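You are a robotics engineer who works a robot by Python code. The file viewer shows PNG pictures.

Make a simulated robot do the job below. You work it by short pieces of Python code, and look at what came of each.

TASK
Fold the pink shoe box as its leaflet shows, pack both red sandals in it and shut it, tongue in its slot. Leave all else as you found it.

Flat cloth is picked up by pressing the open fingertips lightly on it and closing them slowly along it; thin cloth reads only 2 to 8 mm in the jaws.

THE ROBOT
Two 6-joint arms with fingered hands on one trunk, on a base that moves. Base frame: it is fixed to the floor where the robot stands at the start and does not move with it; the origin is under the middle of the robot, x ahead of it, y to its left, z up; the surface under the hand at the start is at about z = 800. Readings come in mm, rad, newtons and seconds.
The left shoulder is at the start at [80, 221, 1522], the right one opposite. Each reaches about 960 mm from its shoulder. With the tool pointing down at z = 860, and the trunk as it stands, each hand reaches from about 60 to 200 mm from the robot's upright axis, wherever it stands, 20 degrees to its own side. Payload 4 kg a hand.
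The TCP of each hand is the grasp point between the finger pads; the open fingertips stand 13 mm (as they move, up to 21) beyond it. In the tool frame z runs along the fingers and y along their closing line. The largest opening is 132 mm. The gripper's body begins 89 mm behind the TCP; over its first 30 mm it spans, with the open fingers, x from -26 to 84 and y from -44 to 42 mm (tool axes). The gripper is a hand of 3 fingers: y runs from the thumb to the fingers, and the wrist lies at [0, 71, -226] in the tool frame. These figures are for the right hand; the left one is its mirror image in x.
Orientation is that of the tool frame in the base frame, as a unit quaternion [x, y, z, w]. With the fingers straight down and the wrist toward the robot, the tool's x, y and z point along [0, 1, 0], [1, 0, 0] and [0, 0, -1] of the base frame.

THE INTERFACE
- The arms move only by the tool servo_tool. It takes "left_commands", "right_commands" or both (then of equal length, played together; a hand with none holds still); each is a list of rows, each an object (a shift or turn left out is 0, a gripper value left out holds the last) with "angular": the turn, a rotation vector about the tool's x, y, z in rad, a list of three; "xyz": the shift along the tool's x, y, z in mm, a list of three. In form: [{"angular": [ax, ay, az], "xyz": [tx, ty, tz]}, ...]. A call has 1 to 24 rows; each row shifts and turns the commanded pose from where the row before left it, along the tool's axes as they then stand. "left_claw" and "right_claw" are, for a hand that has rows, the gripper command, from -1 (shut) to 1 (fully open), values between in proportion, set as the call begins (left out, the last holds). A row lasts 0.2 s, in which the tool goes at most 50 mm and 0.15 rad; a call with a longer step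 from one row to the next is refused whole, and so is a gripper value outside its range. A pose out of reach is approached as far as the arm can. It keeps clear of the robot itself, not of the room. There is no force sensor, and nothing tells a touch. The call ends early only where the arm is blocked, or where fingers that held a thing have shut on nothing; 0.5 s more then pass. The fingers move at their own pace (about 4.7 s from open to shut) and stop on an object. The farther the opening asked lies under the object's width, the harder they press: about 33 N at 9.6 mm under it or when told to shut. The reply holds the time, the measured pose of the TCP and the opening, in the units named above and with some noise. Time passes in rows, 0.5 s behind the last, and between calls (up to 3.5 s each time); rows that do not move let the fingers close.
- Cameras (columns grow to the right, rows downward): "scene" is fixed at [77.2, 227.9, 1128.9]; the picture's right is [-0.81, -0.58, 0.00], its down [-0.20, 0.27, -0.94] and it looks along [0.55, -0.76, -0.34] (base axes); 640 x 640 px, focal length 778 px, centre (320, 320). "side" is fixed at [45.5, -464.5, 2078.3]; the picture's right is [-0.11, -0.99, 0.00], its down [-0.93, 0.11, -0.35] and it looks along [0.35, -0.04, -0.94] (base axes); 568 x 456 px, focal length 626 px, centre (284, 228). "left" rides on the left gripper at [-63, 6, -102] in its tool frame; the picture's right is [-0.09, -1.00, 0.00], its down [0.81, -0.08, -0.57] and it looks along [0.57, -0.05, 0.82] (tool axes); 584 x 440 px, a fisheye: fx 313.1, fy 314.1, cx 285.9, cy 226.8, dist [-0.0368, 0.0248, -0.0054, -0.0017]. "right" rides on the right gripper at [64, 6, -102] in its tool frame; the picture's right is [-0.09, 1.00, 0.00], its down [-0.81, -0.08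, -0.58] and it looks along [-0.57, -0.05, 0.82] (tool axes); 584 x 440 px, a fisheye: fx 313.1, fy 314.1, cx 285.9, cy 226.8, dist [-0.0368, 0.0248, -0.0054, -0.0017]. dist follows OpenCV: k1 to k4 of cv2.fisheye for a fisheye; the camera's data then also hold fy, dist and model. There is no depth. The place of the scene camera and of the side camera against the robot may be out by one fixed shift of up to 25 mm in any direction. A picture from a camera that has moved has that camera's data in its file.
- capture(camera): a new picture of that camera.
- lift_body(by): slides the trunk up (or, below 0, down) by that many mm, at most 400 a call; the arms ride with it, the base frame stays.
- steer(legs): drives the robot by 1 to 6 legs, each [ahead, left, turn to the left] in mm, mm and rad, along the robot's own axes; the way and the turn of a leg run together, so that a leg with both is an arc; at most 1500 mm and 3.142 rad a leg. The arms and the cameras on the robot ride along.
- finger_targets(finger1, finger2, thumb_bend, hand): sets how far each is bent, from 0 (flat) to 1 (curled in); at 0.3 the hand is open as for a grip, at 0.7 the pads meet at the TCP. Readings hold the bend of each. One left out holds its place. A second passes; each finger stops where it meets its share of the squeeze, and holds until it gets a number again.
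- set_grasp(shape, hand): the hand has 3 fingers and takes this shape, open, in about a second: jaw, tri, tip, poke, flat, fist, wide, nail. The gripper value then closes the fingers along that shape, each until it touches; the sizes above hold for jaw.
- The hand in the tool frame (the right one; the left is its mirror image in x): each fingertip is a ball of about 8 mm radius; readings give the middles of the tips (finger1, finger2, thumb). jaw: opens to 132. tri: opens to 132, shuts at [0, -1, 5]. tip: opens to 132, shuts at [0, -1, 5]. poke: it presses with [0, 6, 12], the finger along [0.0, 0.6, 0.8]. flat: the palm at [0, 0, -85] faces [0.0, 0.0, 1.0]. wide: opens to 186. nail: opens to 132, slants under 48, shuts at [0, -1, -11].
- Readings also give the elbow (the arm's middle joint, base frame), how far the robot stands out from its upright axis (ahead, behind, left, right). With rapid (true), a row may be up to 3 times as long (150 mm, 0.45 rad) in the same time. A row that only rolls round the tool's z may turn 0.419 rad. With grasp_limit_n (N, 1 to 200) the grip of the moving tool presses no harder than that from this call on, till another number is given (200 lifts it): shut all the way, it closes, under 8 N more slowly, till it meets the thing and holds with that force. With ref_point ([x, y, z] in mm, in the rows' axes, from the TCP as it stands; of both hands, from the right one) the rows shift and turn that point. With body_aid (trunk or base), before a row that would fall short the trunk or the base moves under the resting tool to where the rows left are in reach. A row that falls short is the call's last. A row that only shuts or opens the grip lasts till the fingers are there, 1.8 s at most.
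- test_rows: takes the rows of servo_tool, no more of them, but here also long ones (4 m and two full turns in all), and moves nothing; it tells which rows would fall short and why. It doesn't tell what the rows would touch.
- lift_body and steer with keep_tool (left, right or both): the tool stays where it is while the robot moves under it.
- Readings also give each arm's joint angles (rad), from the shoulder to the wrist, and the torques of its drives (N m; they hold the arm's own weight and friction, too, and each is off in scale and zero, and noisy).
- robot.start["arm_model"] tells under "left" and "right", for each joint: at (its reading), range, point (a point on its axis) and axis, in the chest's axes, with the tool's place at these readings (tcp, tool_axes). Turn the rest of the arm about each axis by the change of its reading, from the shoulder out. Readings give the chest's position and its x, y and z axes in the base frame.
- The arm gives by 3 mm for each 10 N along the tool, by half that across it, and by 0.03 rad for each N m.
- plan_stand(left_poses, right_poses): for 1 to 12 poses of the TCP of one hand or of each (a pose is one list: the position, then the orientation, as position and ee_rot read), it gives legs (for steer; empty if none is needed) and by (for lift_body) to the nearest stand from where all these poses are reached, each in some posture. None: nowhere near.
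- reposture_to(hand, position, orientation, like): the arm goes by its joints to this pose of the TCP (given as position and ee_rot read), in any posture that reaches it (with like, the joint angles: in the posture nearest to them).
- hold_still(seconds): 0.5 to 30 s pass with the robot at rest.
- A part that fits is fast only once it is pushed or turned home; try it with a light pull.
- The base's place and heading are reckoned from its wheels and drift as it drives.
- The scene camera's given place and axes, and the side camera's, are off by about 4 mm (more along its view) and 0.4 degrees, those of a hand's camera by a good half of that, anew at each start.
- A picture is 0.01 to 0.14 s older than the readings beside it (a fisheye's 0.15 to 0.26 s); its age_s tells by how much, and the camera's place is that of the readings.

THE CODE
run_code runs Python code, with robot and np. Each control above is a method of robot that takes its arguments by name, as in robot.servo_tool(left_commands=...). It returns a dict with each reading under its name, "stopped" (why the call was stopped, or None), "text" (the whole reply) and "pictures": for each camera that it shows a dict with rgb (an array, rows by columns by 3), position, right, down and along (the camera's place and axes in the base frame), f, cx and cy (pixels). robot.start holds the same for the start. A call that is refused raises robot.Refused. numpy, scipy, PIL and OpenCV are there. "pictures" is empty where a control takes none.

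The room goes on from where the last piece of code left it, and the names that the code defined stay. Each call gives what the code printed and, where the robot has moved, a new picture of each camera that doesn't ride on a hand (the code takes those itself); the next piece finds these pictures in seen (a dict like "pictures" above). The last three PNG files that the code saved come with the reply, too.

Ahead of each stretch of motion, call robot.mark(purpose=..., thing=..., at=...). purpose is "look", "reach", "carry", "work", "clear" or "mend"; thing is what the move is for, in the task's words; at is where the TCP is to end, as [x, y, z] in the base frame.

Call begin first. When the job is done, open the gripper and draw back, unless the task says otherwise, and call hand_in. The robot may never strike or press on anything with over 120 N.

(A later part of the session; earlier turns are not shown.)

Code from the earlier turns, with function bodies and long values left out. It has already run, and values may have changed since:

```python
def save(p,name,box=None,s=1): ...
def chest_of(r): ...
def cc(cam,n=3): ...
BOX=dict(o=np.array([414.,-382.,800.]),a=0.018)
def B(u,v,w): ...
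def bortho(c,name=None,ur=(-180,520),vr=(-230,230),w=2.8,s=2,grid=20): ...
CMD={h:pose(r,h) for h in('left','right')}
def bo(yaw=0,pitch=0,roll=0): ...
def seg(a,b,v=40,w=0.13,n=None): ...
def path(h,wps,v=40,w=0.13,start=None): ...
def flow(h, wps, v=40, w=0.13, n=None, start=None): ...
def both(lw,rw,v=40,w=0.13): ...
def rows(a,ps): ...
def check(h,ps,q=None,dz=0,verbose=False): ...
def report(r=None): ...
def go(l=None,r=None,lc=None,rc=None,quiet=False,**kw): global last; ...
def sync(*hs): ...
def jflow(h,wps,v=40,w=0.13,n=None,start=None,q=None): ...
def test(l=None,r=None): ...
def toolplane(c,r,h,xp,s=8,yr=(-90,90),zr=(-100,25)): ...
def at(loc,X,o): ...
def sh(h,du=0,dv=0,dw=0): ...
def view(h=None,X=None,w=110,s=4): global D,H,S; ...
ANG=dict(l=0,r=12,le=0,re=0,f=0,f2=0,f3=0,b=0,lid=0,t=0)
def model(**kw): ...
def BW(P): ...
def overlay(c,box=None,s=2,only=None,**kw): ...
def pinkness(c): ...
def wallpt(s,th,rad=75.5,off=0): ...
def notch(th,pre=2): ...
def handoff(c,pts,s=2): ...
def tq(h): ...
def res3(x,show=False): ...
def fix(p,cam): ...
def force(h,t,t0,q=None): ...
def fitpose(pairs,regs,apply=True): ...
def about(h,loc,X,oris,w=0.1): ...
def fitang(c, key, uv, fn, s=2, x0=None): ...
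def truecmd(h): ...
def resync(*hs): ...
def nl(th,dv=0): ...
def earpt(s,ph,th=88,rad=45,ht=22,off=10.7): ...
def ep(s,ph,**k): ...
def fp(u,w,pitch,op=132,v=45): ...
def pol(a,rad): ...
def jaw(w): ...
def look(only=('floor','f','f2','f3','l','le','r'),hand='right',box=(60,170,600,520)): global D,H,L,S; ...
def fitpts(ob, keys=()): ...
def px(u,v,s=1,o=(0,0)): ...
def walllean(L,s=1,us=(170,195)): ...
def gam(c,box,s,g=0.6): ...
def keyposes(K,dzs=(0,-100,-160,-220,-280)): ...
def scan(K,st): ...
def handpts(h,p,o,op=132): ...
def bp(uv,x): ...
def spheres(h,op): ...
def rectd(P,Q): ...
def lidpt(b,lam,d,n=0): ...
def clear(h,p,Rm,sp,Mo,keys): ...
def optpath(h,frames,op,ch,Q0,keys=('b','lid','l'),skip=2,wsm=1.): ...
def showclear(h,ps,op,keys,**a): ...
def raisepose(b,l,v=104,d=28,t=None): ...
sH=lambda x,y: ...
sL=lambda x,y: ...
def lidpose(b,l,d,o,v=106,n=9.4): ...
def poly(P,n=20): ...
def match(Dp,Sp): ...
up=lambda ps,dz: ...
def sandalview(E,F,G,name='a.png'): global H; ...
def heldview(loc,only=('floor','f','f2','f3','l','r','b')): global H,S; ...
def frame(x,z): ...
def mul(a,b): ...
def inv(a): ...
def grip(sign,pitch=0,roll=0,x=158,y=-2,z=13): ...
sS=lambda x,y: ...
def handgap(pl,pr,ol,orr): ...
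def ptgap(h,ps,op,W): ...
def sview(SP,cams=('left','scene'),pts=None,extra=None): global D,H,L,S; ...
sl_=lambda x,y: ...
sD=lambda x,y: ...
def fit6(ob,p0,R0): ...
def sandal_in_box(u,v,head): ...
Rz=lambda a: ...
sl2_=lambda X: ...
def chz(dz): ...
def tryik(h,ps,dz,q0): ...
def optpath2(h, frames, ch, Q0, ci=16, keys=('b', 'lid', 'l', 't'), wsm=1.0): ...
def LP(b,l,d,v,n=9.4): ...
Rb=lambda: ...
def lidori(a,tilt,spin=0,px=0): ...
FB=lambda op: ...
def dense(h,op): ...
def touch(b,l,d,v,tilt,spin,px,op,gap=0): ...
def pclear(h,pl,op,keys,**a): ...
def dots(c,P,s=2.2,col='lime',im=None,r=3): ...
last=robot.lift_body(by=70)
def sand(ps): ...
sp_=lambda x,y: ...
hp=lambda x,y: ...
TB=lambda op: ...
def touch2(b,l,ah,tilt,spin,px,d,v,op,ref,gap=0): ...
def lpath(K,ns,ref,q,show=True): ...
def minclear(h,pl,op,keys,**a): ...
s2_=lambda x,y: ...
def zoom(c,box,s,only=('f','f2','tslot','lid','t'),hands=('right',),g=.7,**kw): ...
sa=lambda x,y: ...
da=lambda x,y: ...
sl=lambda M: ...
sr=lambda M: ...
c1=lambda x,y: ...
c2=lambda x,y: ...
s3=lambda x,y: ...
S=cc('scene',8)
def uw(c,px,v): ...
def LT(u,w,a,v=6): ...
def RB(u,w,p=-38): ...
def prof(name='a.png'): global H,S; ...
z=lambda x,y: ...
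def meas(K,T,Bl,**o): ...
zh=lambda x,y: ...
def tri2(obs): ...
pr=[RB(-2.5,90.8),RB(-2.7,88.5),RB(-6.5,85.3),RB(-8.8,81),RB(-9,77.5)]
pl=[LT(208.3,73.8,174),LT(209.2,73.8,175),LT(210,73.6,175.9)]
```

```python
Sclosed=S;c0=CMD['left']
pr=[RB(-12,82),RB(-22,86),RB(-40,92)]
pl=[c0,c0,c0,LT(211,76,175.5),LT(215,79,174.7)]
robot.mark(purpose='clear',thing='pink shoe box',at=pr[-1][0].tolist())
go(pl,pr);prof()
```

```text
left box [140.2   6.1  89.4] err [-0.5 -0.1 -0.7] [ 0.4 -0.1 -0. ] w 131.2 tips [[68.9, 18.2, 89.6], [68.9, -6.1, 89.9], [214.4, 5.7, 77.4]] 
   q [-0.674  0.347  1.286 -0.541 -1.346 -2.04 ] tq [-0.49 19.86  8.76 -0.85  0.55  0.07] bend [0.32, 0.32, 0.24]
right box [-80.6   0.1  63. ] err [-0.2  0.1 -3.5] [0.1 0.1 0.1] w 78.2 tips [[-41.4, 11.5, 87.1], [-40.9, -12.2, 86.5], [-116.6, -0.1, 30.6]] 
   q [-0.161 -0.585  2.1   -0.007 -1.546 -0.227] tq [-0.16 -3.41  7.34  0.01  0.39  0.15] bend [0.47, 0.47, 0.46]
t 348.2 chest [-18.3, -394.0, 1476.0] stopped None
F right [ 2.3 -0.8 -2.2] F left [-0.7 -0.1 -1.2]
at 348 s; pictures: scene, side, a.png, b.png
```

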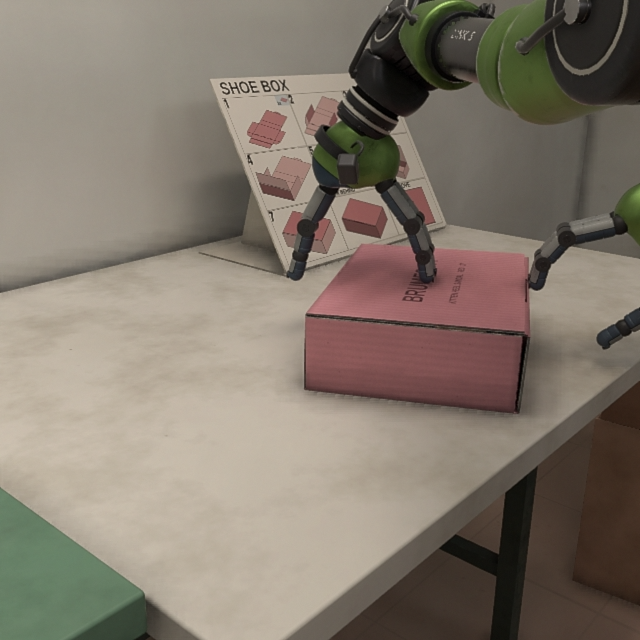

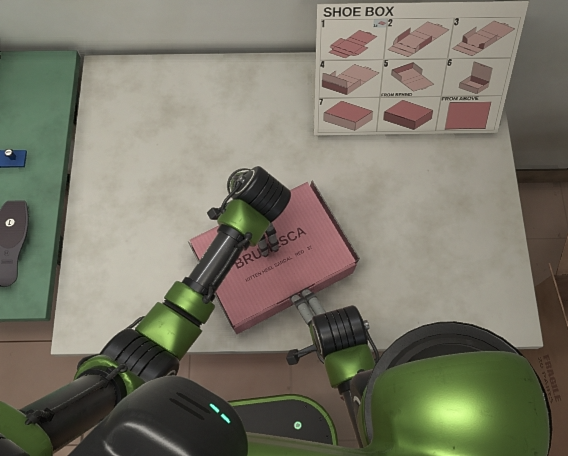

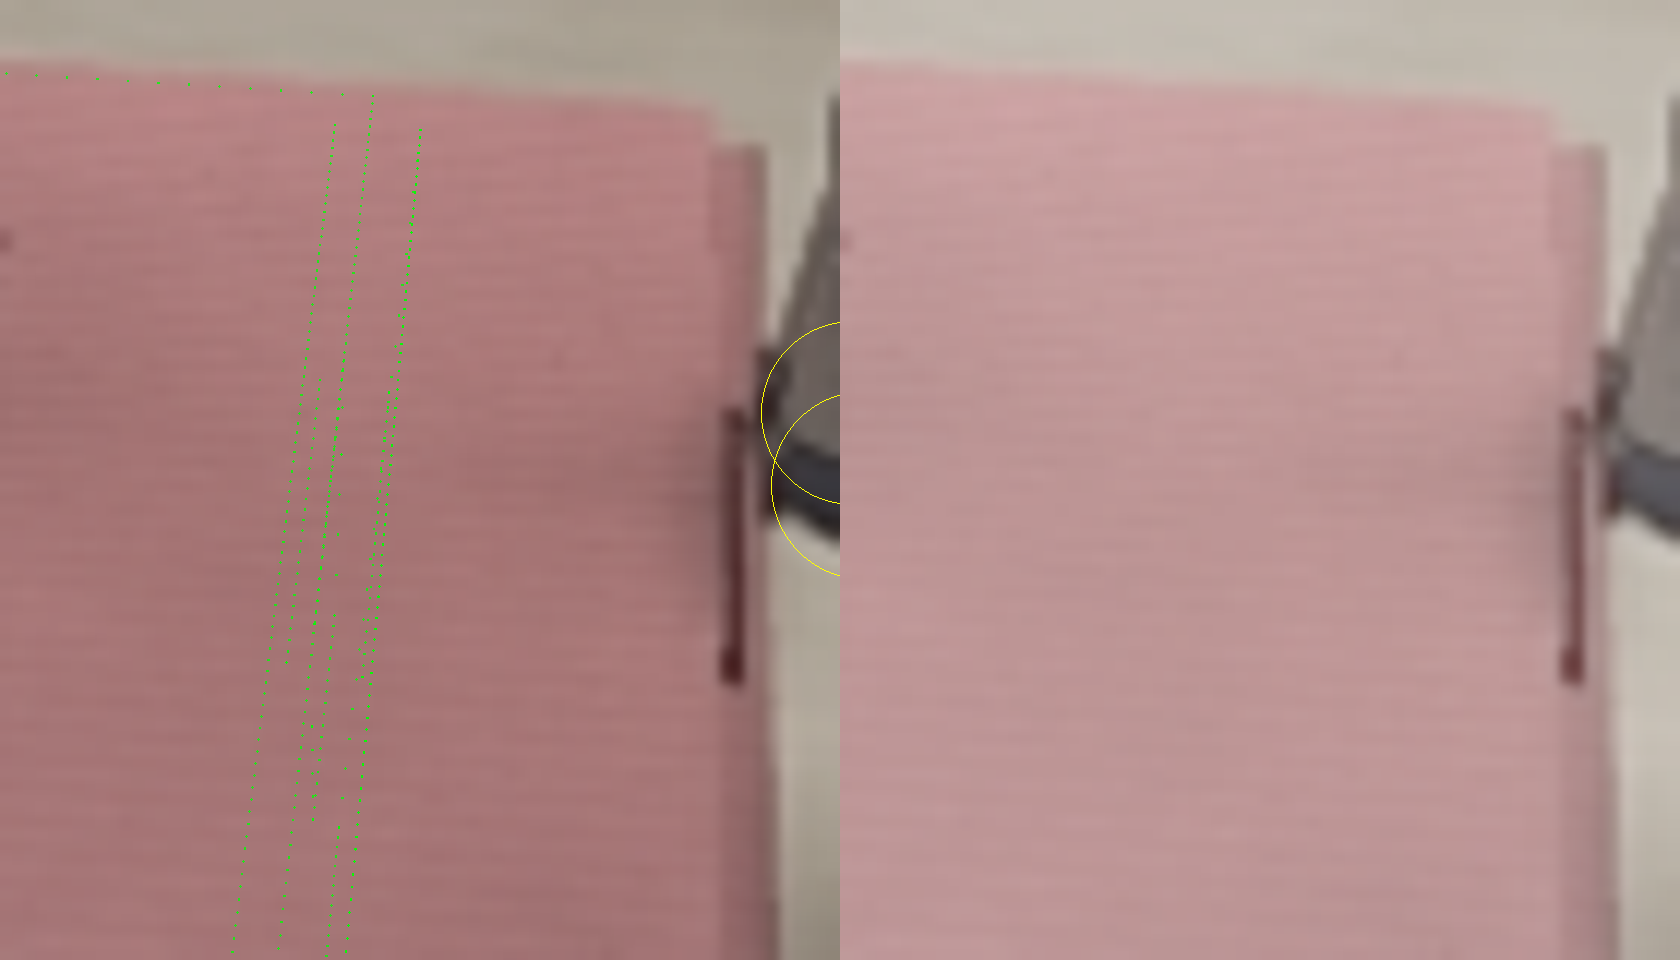

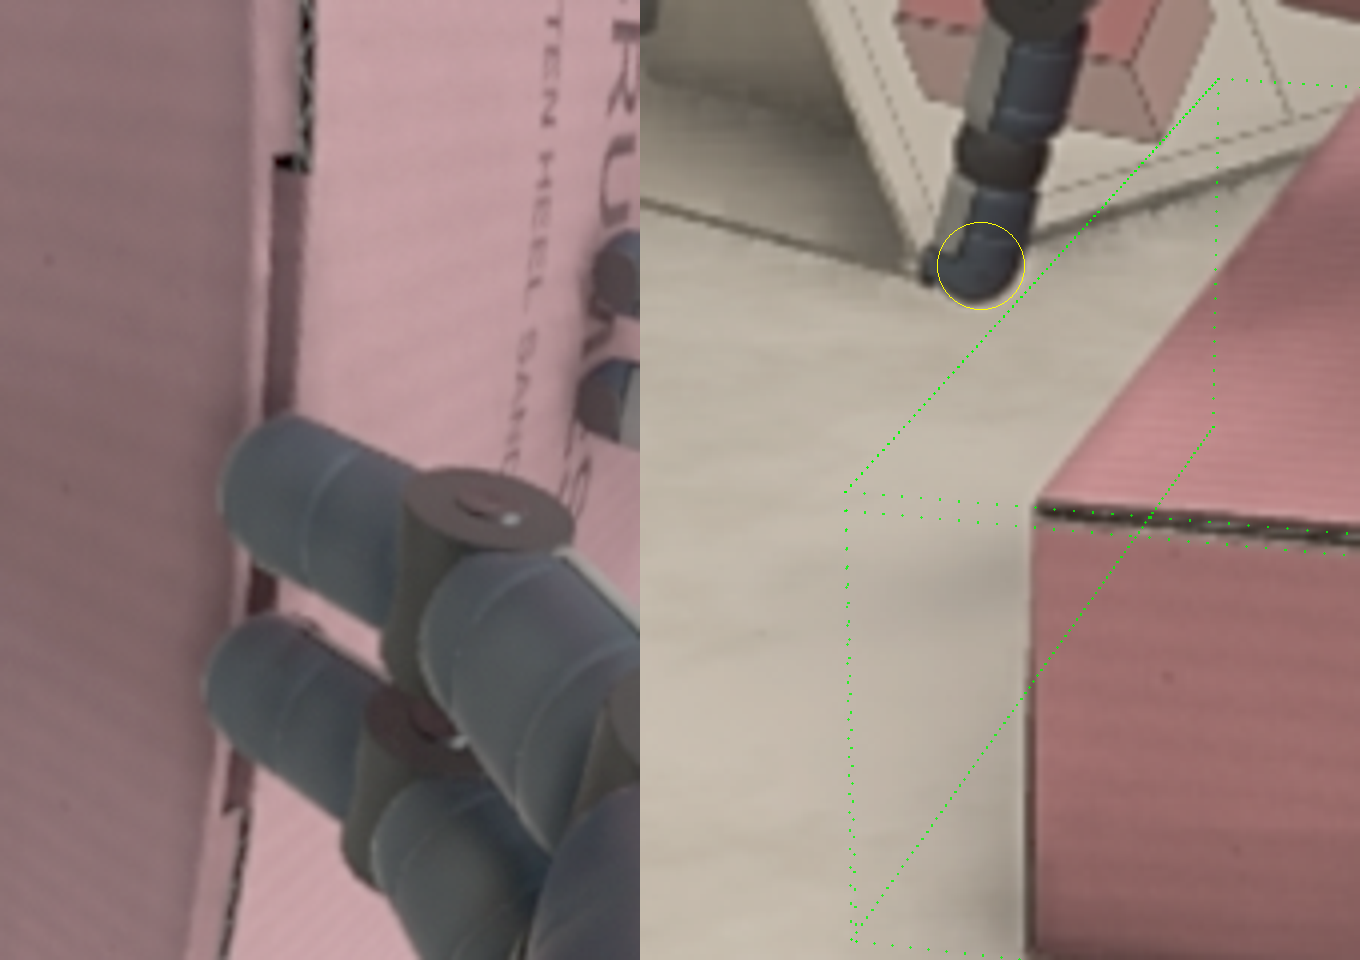

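```python
S0=cc('scene',6)
go([sh('left',0,0,8)],[sh('right',-2,0,14)])
S1=cc('scene',6)
bx=(290,235,560,420)
save(np.vstack([gam(S0,bx,4,.6),gam(S1,bx,4,.6)]),'a.png')
H=cc('right',3);save(gam(H,(200,0,520,380),3,.6),'b.png')
```

```text
left box [141.4   7.   95.6] err [ 0.3  1.2 -2.5] [ 0.5 -0.2 -0. ] w 131.6 tips [[68.6, 18.7, 96.7], [68.0, -5.9, 96.5], [215.7, 6.6, 83.7]] 
   q [-0.674  0.346  1.311 -0.539 -1.361 -2.053] tq [ 0.48 20.67  8.61 -0.56  0.63 -0.02] bend [0.3, 0.3, 0.24]
right box [-82.6  -1.   77.6] err [ 0.1 -1.  -2.9] [ 0.2 -0.1  0.2] w 78.4 tips [[-43.6, 10.4, 101.9], [-42.2, -12.4, 101.7], [-118.5, -1.2, 45.1]] 
   q [-0.152 -0.597  2.149 -0.007 -1.581 -0.236] tq [ 0.76 -2.57  6.78  0.09  0.24  0.05] bend [0.47, 0.47, 0.46]
t 349.0 chest [-18.2, -394.2, 1476.2] stopped None
at 349 s; pictures: scene, side, a.png, b.png
```

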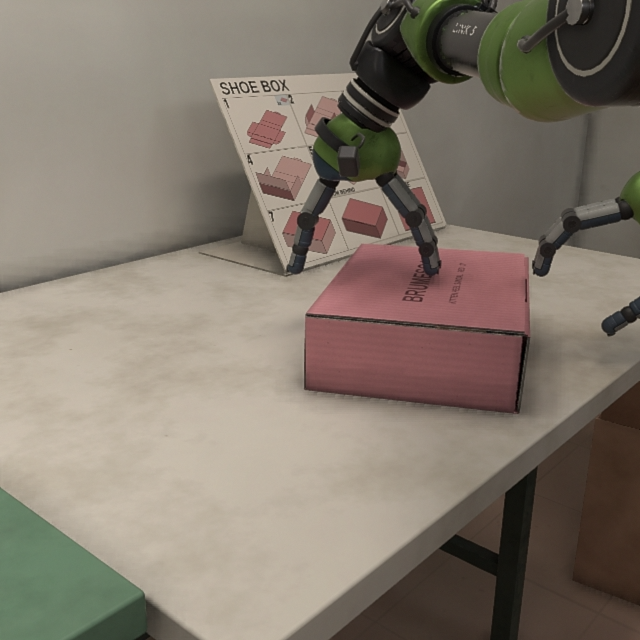

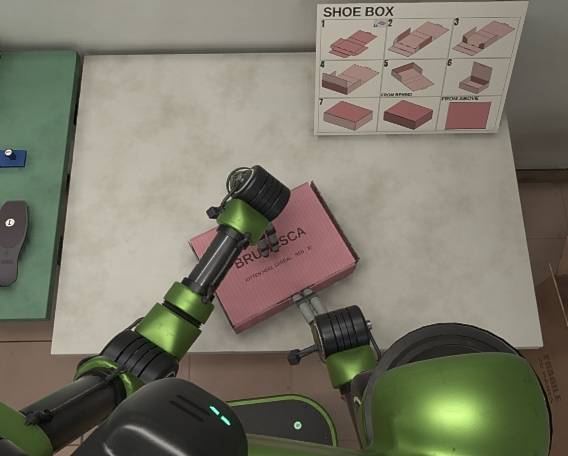

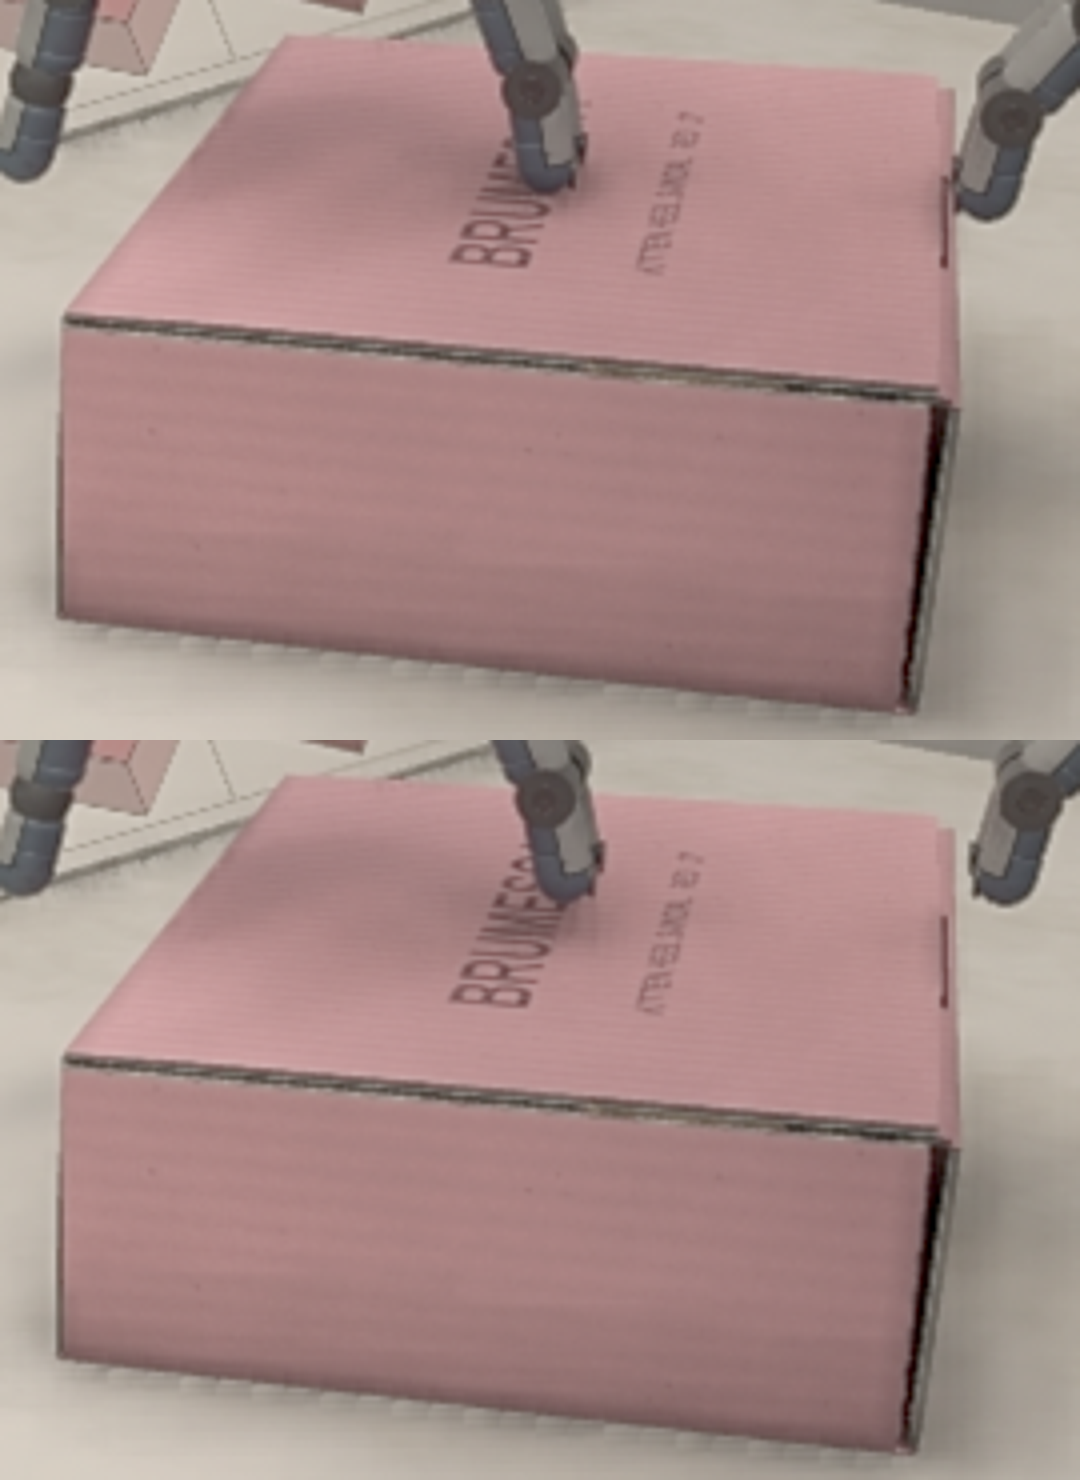

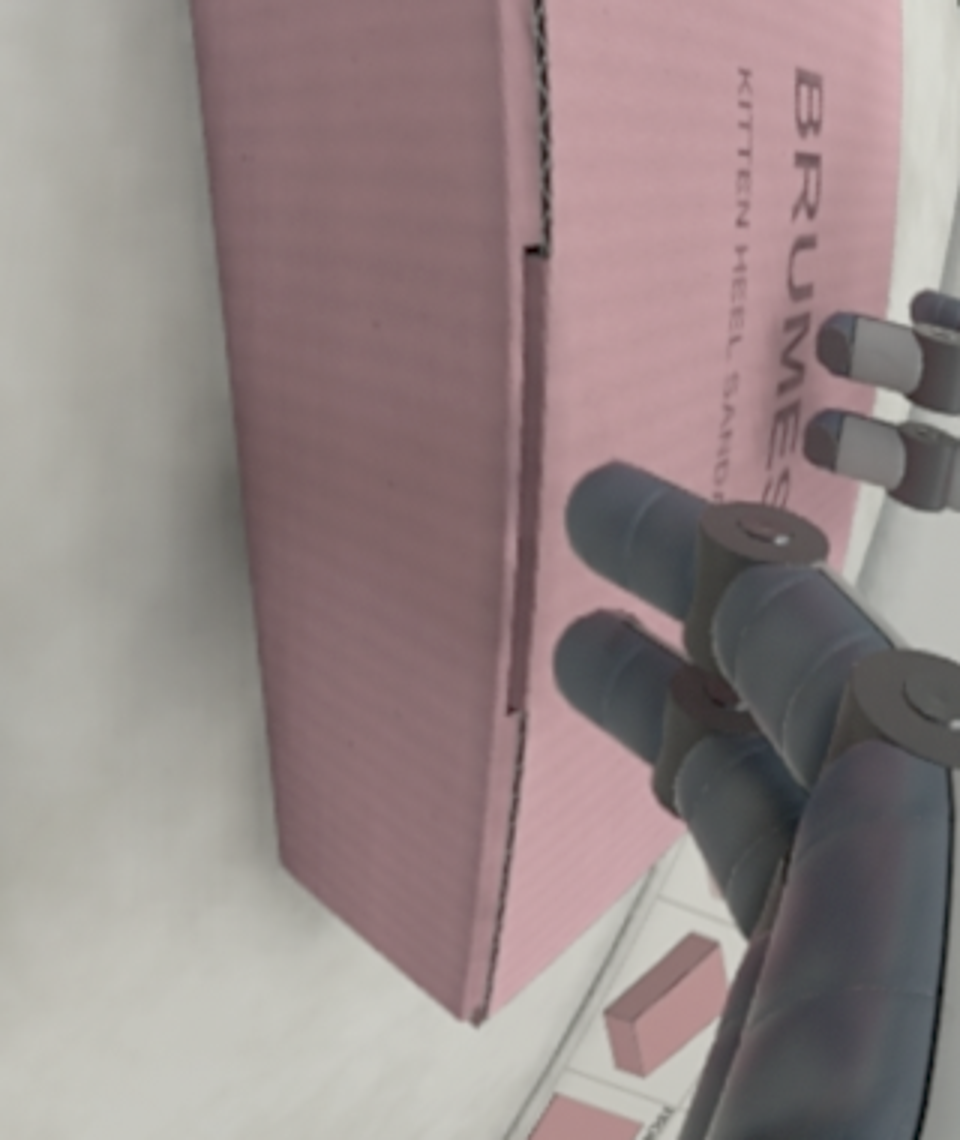

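```python
S=S1;D=cc('side',6);L=cc('left',3)
sb=lambda x,y:np.array([290+x/4-.5,235+(y-740)/4-.5]);hb=lambda x,y:np.array([200+x/3-.5,y/3-.5])
ANG.update(b=91,lid=88.5)
fitpts([(S,sb(62,1356),(201,137,1.4)),(S,sb(65,1068),lambda M:M['l'][2]),(S,sb(931,1145),lambda M:M['l'][3]),(S,sb(914,1449),(0,138,1.4)),(S,sb(938,1131),lambda M:M['lid'][1]),(S,sb(938,819),lambda M:M['lid'][2]),(S,sb(69,1058),lambda M:M['b'][1]),(S,sb(289,780),lambda M:M['b'][2]),
 (H,hb(281,862),(-1.3,-138,1)),(H,hb(461,1021),lambda M:M['f'][2]),(H,hb(479,1026),lambda M:M['r'][3])],keys=('b','lid','l','r','f'))
save(np.hstack([overlay(D,(180,165,370,345),4.8,only=('lid','l','r','f')),gam(D,(180,165,370,345),4.8,.7)]),'a.png')
save(gam(L,(0,0,584,440),2,.7),'b.png')
```

```text
[ 347.95 -541.32   38.24   91.04   88.86   87.67   80.05   86.87] res [ 0.8 -0.1  0.4  0.1 -1.1  0.1 -0.3  0.5  0.2 -0.1 -0.9  0.1  0.7 -0.6 -0.2 -0.7  0.5  0.3 -0.6 -0.9 -1.3 -0.6]
at 349 s; pictures: a.png, b.png
```

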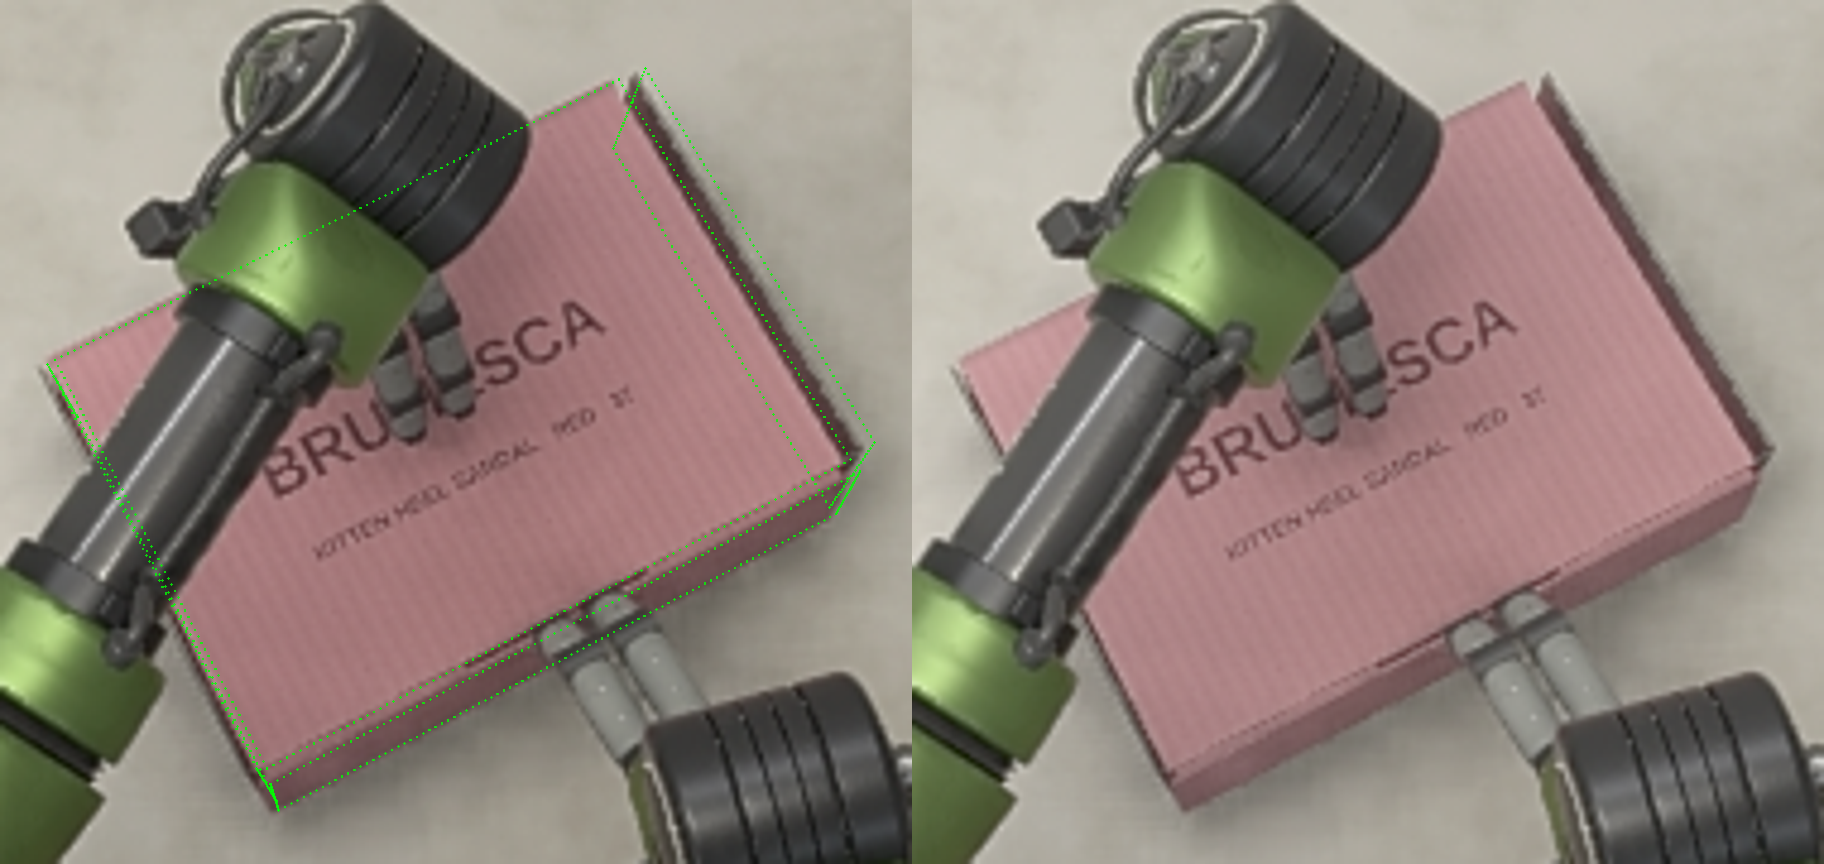

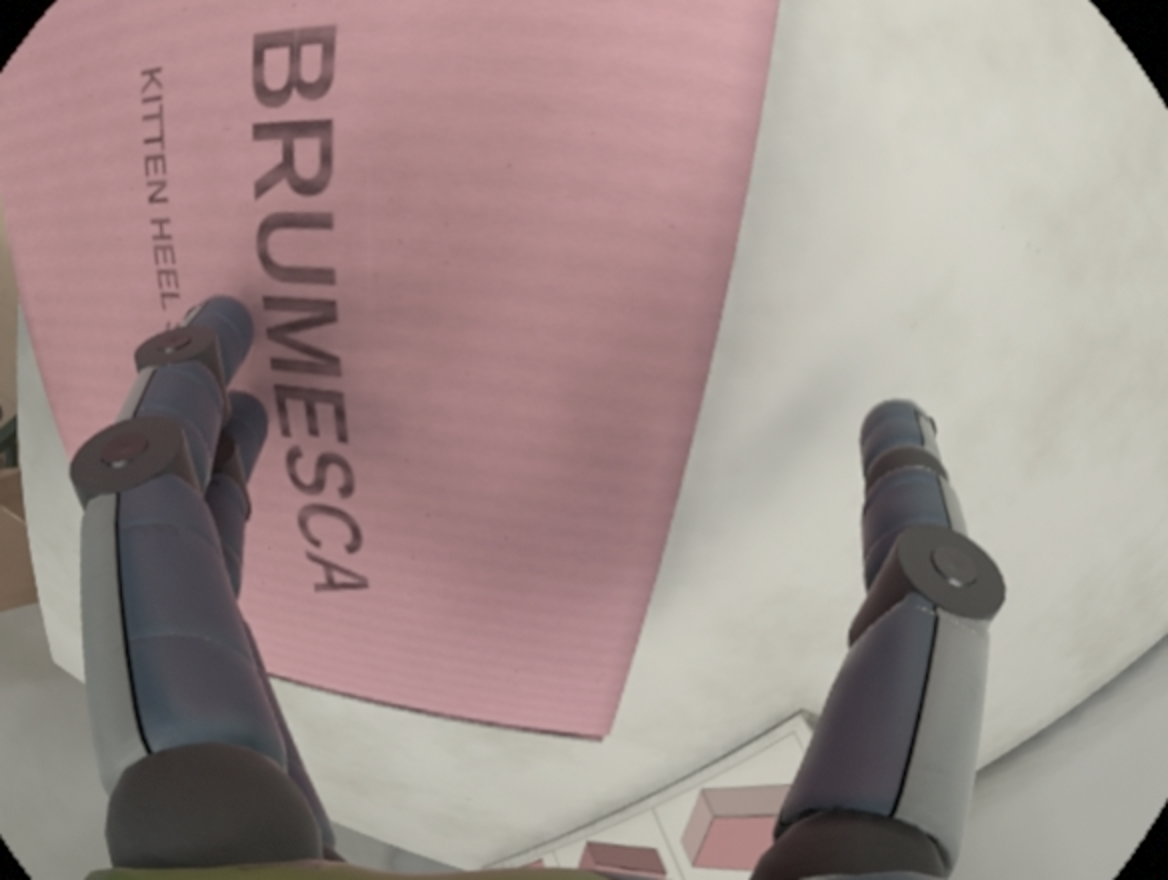

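```python
ANG.update(r=83,l=86.7);BOX['o']=B(0,1,0);ch0=chest_of(last)
WR=lambda v,w=66:at(jaw(79),B(100,-v,w),bo(90,-27))
WL=lambda v,w=66:at(jaw(132),B(100,v,w),bo(-90,-14))
lw=[(B(160,90,118),None),(WL(164,108)[0],WL(164)[1]),WL(160)]
rw=[(B(-25,-130,105),None),(WR(168,104)[0],WR(168)[1]),WR(164)]
pl,pr=both(lw,rw,v=40,w=.145)
ks=('lid','l','r','f','b')
check('left',pl);check('right',pr);print(minclear('left',pl,132,ks),minclear('right',pr,79,ks));test(pl,pr)
print(max((p[0]+p[1].apply(dense('right',79)[:,:3]))[:,0].max() for p in pr))
```

```text
left 12 bad [(8, 0.003), (9, 0.047), (10, 0.074)] 
  min [-0.65 -0.15  1.39 -0.56 -2.01 -1.97] max [-0.4   0.31  1.93 -0.34 -1.46 -0.86] end [-0.4  -0.15  1.79 -0.34 -1.96 -0.86] step [0.03 0.07 0.12 0.05 0.09 0.13]
right 12 bad [] 
  min [ 0.06 -0.55  1.23 -0.18 -1.74 -2.21] max [ 0.37  0.31  2.15 -0.04 -1.41 -0.59] end [ 0.25  0.31  1.23 -0.18 -1.41 -2.18] step [0.15 0.11 0.14 0.03 0.11 0.3 ]
[20, 27, 29, 21, 25, 35, 33, 31, 29, 30, 27, 9] [26, 32, 35, 37, 38, 36, 34, 31, 29, 28, 25, 9]
left hand would fall short: row 10, 11 (row 10: joint 5 at its end (1 is at the shoulder); short by 10.0 mm and 0.105 rad; another posture of the arm reaches the last pose; with body_aid the robot looks for a place from which the rows are in reach)
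right hand would fall short: row 3, 4, 5 (row 3: the arm would meet the robot's body; short by 7.0 mm and 0.035 rad; another posture of the arm reaches the last pose; with body_aid the robot looks for a place from which the rows are in reach)
547.1325110528783
at 349 s; pictures: scene, side
```

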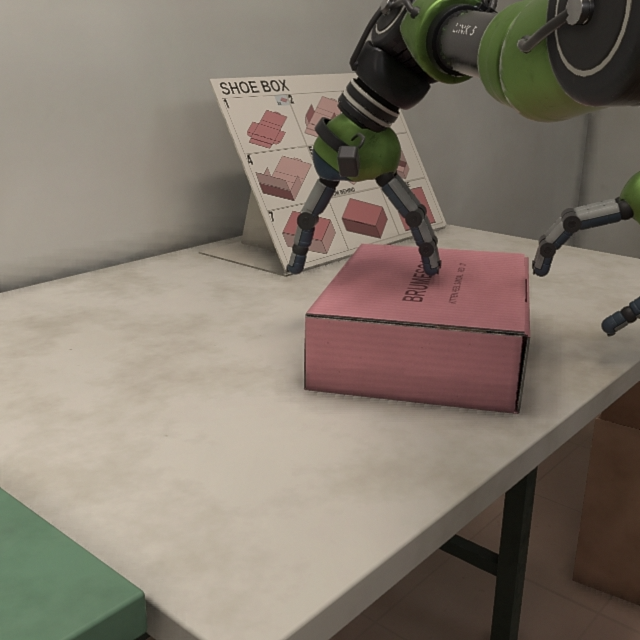

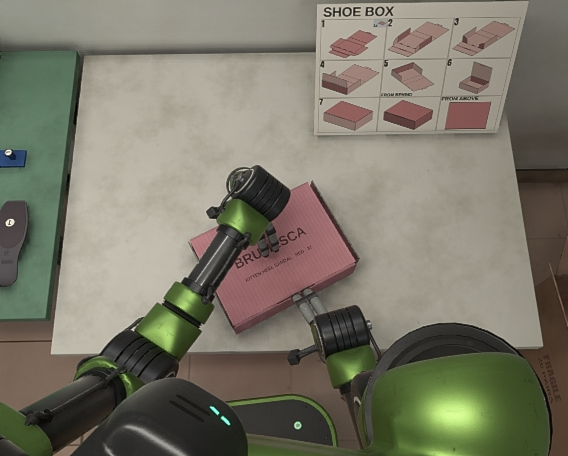

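```python
WR=lambda v,w=66:at(jaw(79),B(100,-v,w),bo(90,-27))
for roll in(12,-12):
    print(roll,tryik('left',at(jaw(132),B(100,164,105),bo(-90,-14,roll)),0,[-.4,-.15,1.8,-.3,-1.8,-.9]))
WL=lambda v,w=66:at(jaw(132),B(100,v,w),bo(-90,-14,ROLL))
ROLL=min((12,-12),key=lambda r:-tryik('left',at(jaw(132),B(100,164,105),bo(-90,-14,r)),0,[-.4,-.15,1.8,-.3,-1.8,-.9])[0][4])
lw=[(B(155,85,118),bo(-150,0)),WL(166,100),WL(160)];rw=[(B(10,-100,140),bo(40,-28)),WR(170,100),WR(164)]
n=max(len(jflow('left',lw,40,.145)),len(jflow('right',rw,40,.145)))
pl,pr=jflow('left',lw,40,.145,n),jflow('right',rw,40,.145,n)
check('left',pl);check('right',pr);print(minclear('left',pl,132,ks),minclear('right',pr,79,ks));test(pl,pr)
print([int(np.min(np.linalg.norm((a[0]+a[1].apply(dense('left',132)[:,:3]))[:,None]-(b[0]+b[1].apply(dense('right',79)[:,:3]))[None],axis=2)-dense('left',132)[:,3][:,None]-dense('right',79)[:,3][None])) for a,b in zip(pl,pr)])
```

```text
12 (array([-0.51, -0.24,  1.97, -0.45, -1.97, -0.71]), 0.0)
-12 (array([-0.31, -0.05,  1.81, -0.29, -2.01, -1.09]), 0.197)
left 14 bad [] 
  min [-0.68 -0.24  1.36 -0.71 -1.96 -1.97] max [-0.51  0.33  1.96 -0.43 -1.46 -0.65] end [-0.52 -0.23  1.85 -0.43 -1.87 -0.65] step [0.02 0.06 0.11 0.05 0.09 0.12]
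right 14 bad [] 
  min [-0.08 -0.52  1.23 -0.21 -1.95 -2.21] max [ 0.26  0.31  2.14 -0.06 -1.41 -0.43] end [ 0.25  0.31  1.23 -0.18 -1.41 -2.18] step [0.06 0.08 0.16 0.05 0.11 0.19]
[16, 20, 23, 24, 23, 19, 15, 11, 9, 7, 8, 16, 22, 9] [22, 28, 35, 39, 32, 31, 35, 45, 56, 69, 73, 55, 26, 9]
every row is in reach
[83, 80, 84, 84, 98, 120, 143, 171, 204, 239, 275, 308, 319, 307]
at 349 s; pictures: scene, side
```

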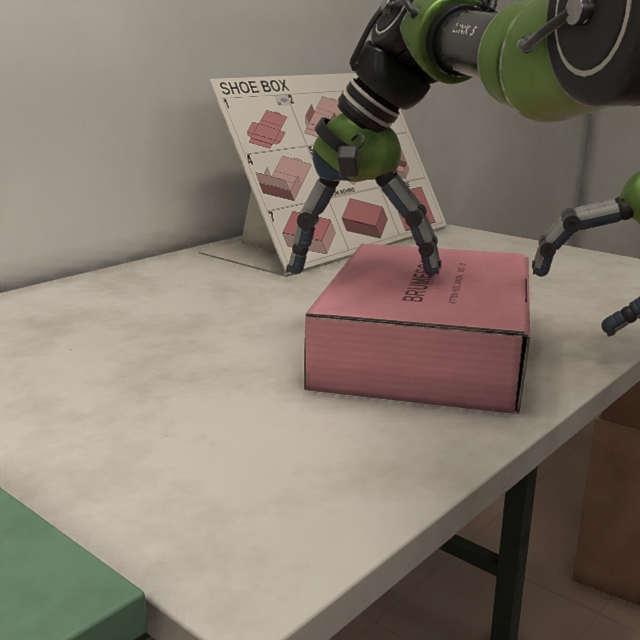

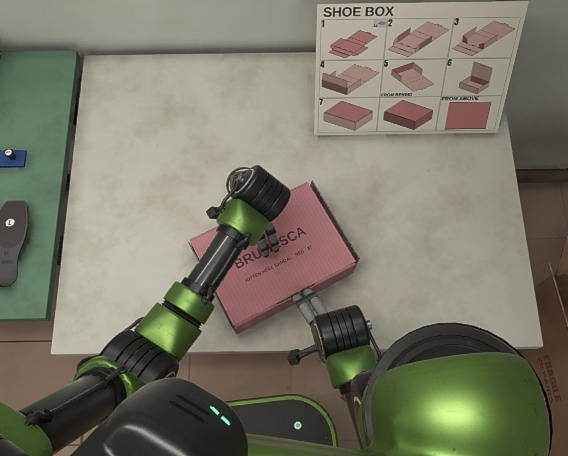

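```python
lw=[(B(155,90,130),bo(-150,0)),WL(168,104),WL(161)];rw=[(B(10,-100,138),bo(40,-28)),WR(174,96),WR(165)]
n=1+max(len(jflow('left',lw,40,.145)),len(jflow('right',rw,40,.145)))
pl,pr=jflow('left',lw,40,.145,n),jflow('right',rw,40,.145,n)
ml,mr=minclear('left',pl,132,ks),minclear('right',pr,79,ks);print(ml,mr)
if test(pl,pr) and min(ml[:-1]+mr[:-1])>=13:
    robot.mark(purpose='reach',thing='side walls of the pink shoe box',at=pr[-1][0].tolist())
    go(pl,pr);T0r=tq('right');T0l=tq('left')
    look(only=('floor','f','l','r','b','lid'),box=(100,120,640,520))
```

```text
[20, 27, 33, 36, 34, 30, 25, 21, 17, 14, 16, 22, 23, 10] [22, 27, 34, 39, 31, 29, 32, 42, 54, 68, 70, 54, 28, 10]
every row is in reach
left box [ 99.6 235.3  52.4] err [ 0.1  1.5 -0.3] [ 0.1  0.1 -0. ] w 131.6 tips [[89.3, 163.0, 62.4], [113.4, 163.6, 67.4], [101.1, 306.9, 29.4]] 
   q [-0.517 -0.237  1.864 -0.435 -1.874 -0.649] tq [-0.3   6.07  7.89 -0.43  0.23  0.09] bend [0.3, 0.3, 0.24]
right box [  99.2 -204.8   48.4] err [-2.5  4.  -0.3] [-0.1 -0.2  0.2] w 78.5 tips [[87.0, -160.9, 64.8], [110.4, -160.4, 64.2], [99.6, -246.4, 23.6]] 
   q [ 0.241  0.283  1.272 -0.185 -1.415 -2.185] tq [-0.28 12.56  7.08 -0.17  0.24  0.11] bend [0.47, 0.47, 0.46]
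t 352.3 chest [-17.3, -393.2, 1475.9] stopped None
at 352 s; pictures: scene, side, a.png, b.png
```

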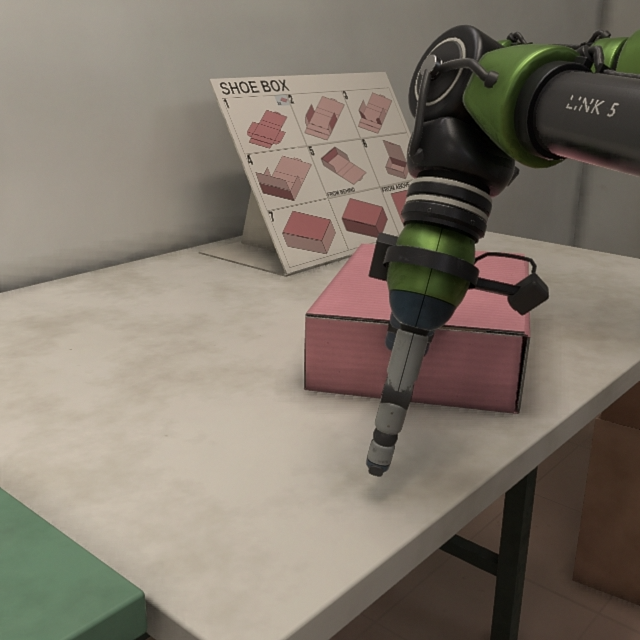

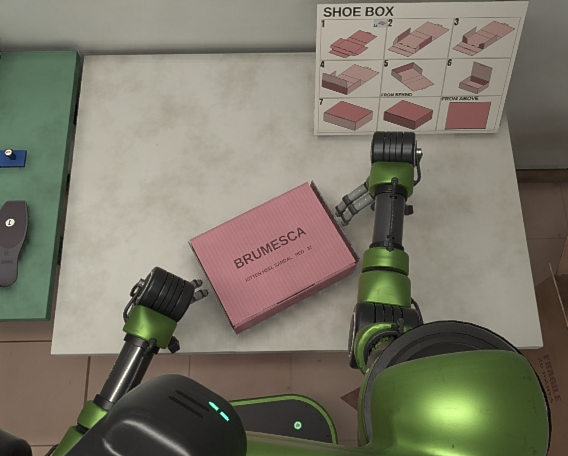

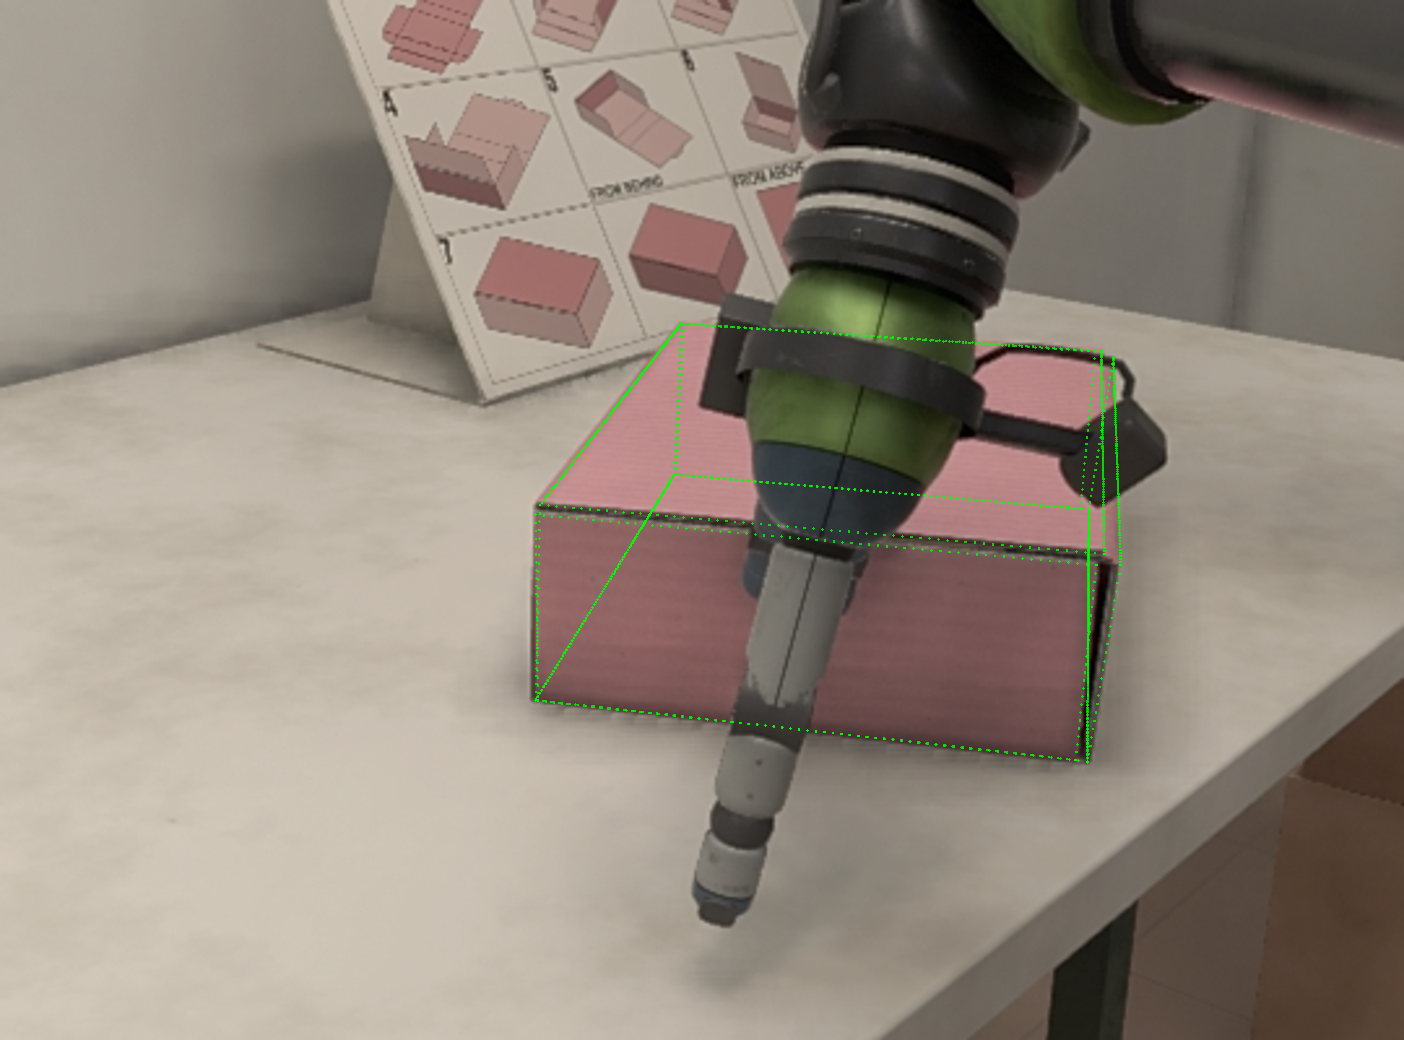

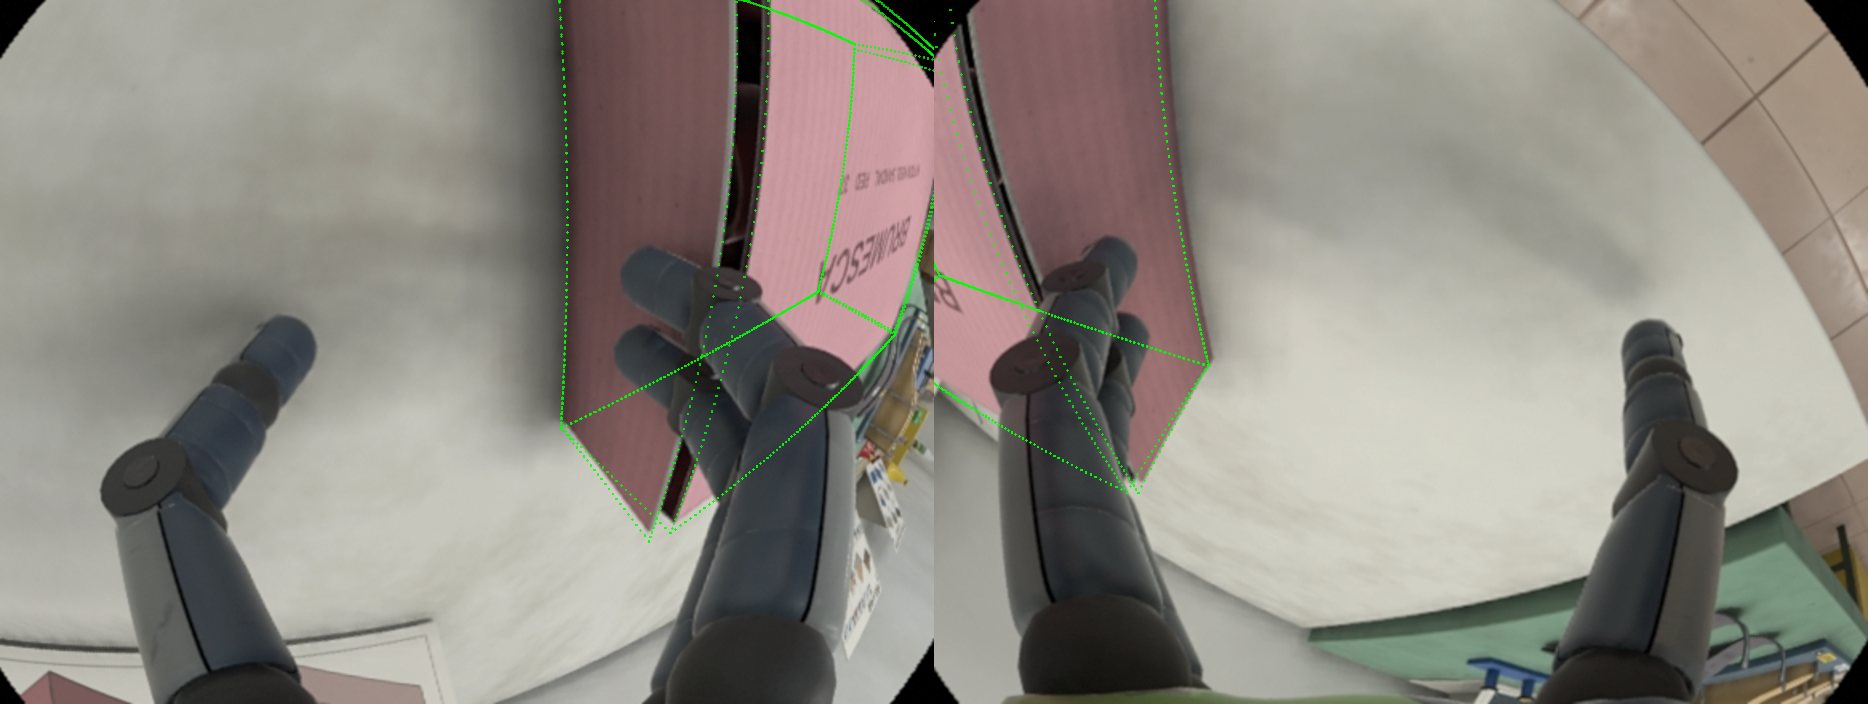

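```python
Hgap=H;Lgap=L
pl=[WL(v) for v in(153,148.5,146,143.5,141.5)];pr=[WR(v) for v in(160,156,152,148.5,145.5)]
robot.mark(purpose='work',thing='side walls of the pink shoe box, press upright',at=pr[-1][0].tolist())
go(pl,pr)
print('F right',(Rb().inv().apply(force('right',tq('right'),T0r))).round(1),'F left',(Rb().inv().apply(force('left',tq('left'),T0l))).round(1))
H=cc('right',3);L=cc('left',3);D=cc('side',5)
save(np.hstack([gam(H,(280,0,584,400),3,.7),gam(L,(0,0,304,400),3,.7)]),'a.png');save(gam(D,(170,165,380,345),5,.7),'b.png')
```

```text
left box [ 99.5 217.6  50.6] err [-0.7  3.1 -2.1] [ 0.1  0.2 -0. ] w 132.2 tips [[89.3, 144.8, 59.8], [112.5, 145.0, 65.0], [101.0, 289.2, 27.6]] 
   q [-0.555 -0.201  1.827 -0.424 -1.89  -0.614] tq [-0.49  9.31  8.31 -0.11  0.77  0.06] bend [0.31, 0.3, 0.24]
right box [ 100.  -189.3   46.8] err [-0.3  0.7 -1.9] [-0.1 -0.3  0.1] w 77.8 tips [[88.1, -146.2, 62.9], [112.2, -145.9, 63.2], [100.4, -230.9, 22.0]] 
   q [ 0.215  0.26   1.299 -0.187 -1.426 -2.157] tq [-0.97 11.06  6.92  0.11 -0.01  0.14] bend [0.47, 0.47, 0.46]
t 353.9 chest [-17.7, -393.0, 1475.8] stopped None
F right [ 0.3 -1.9  0.5] F left [-1.1  3.4  0. ]
at 354 s; pictures: scene, side, a.png, b.png
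```

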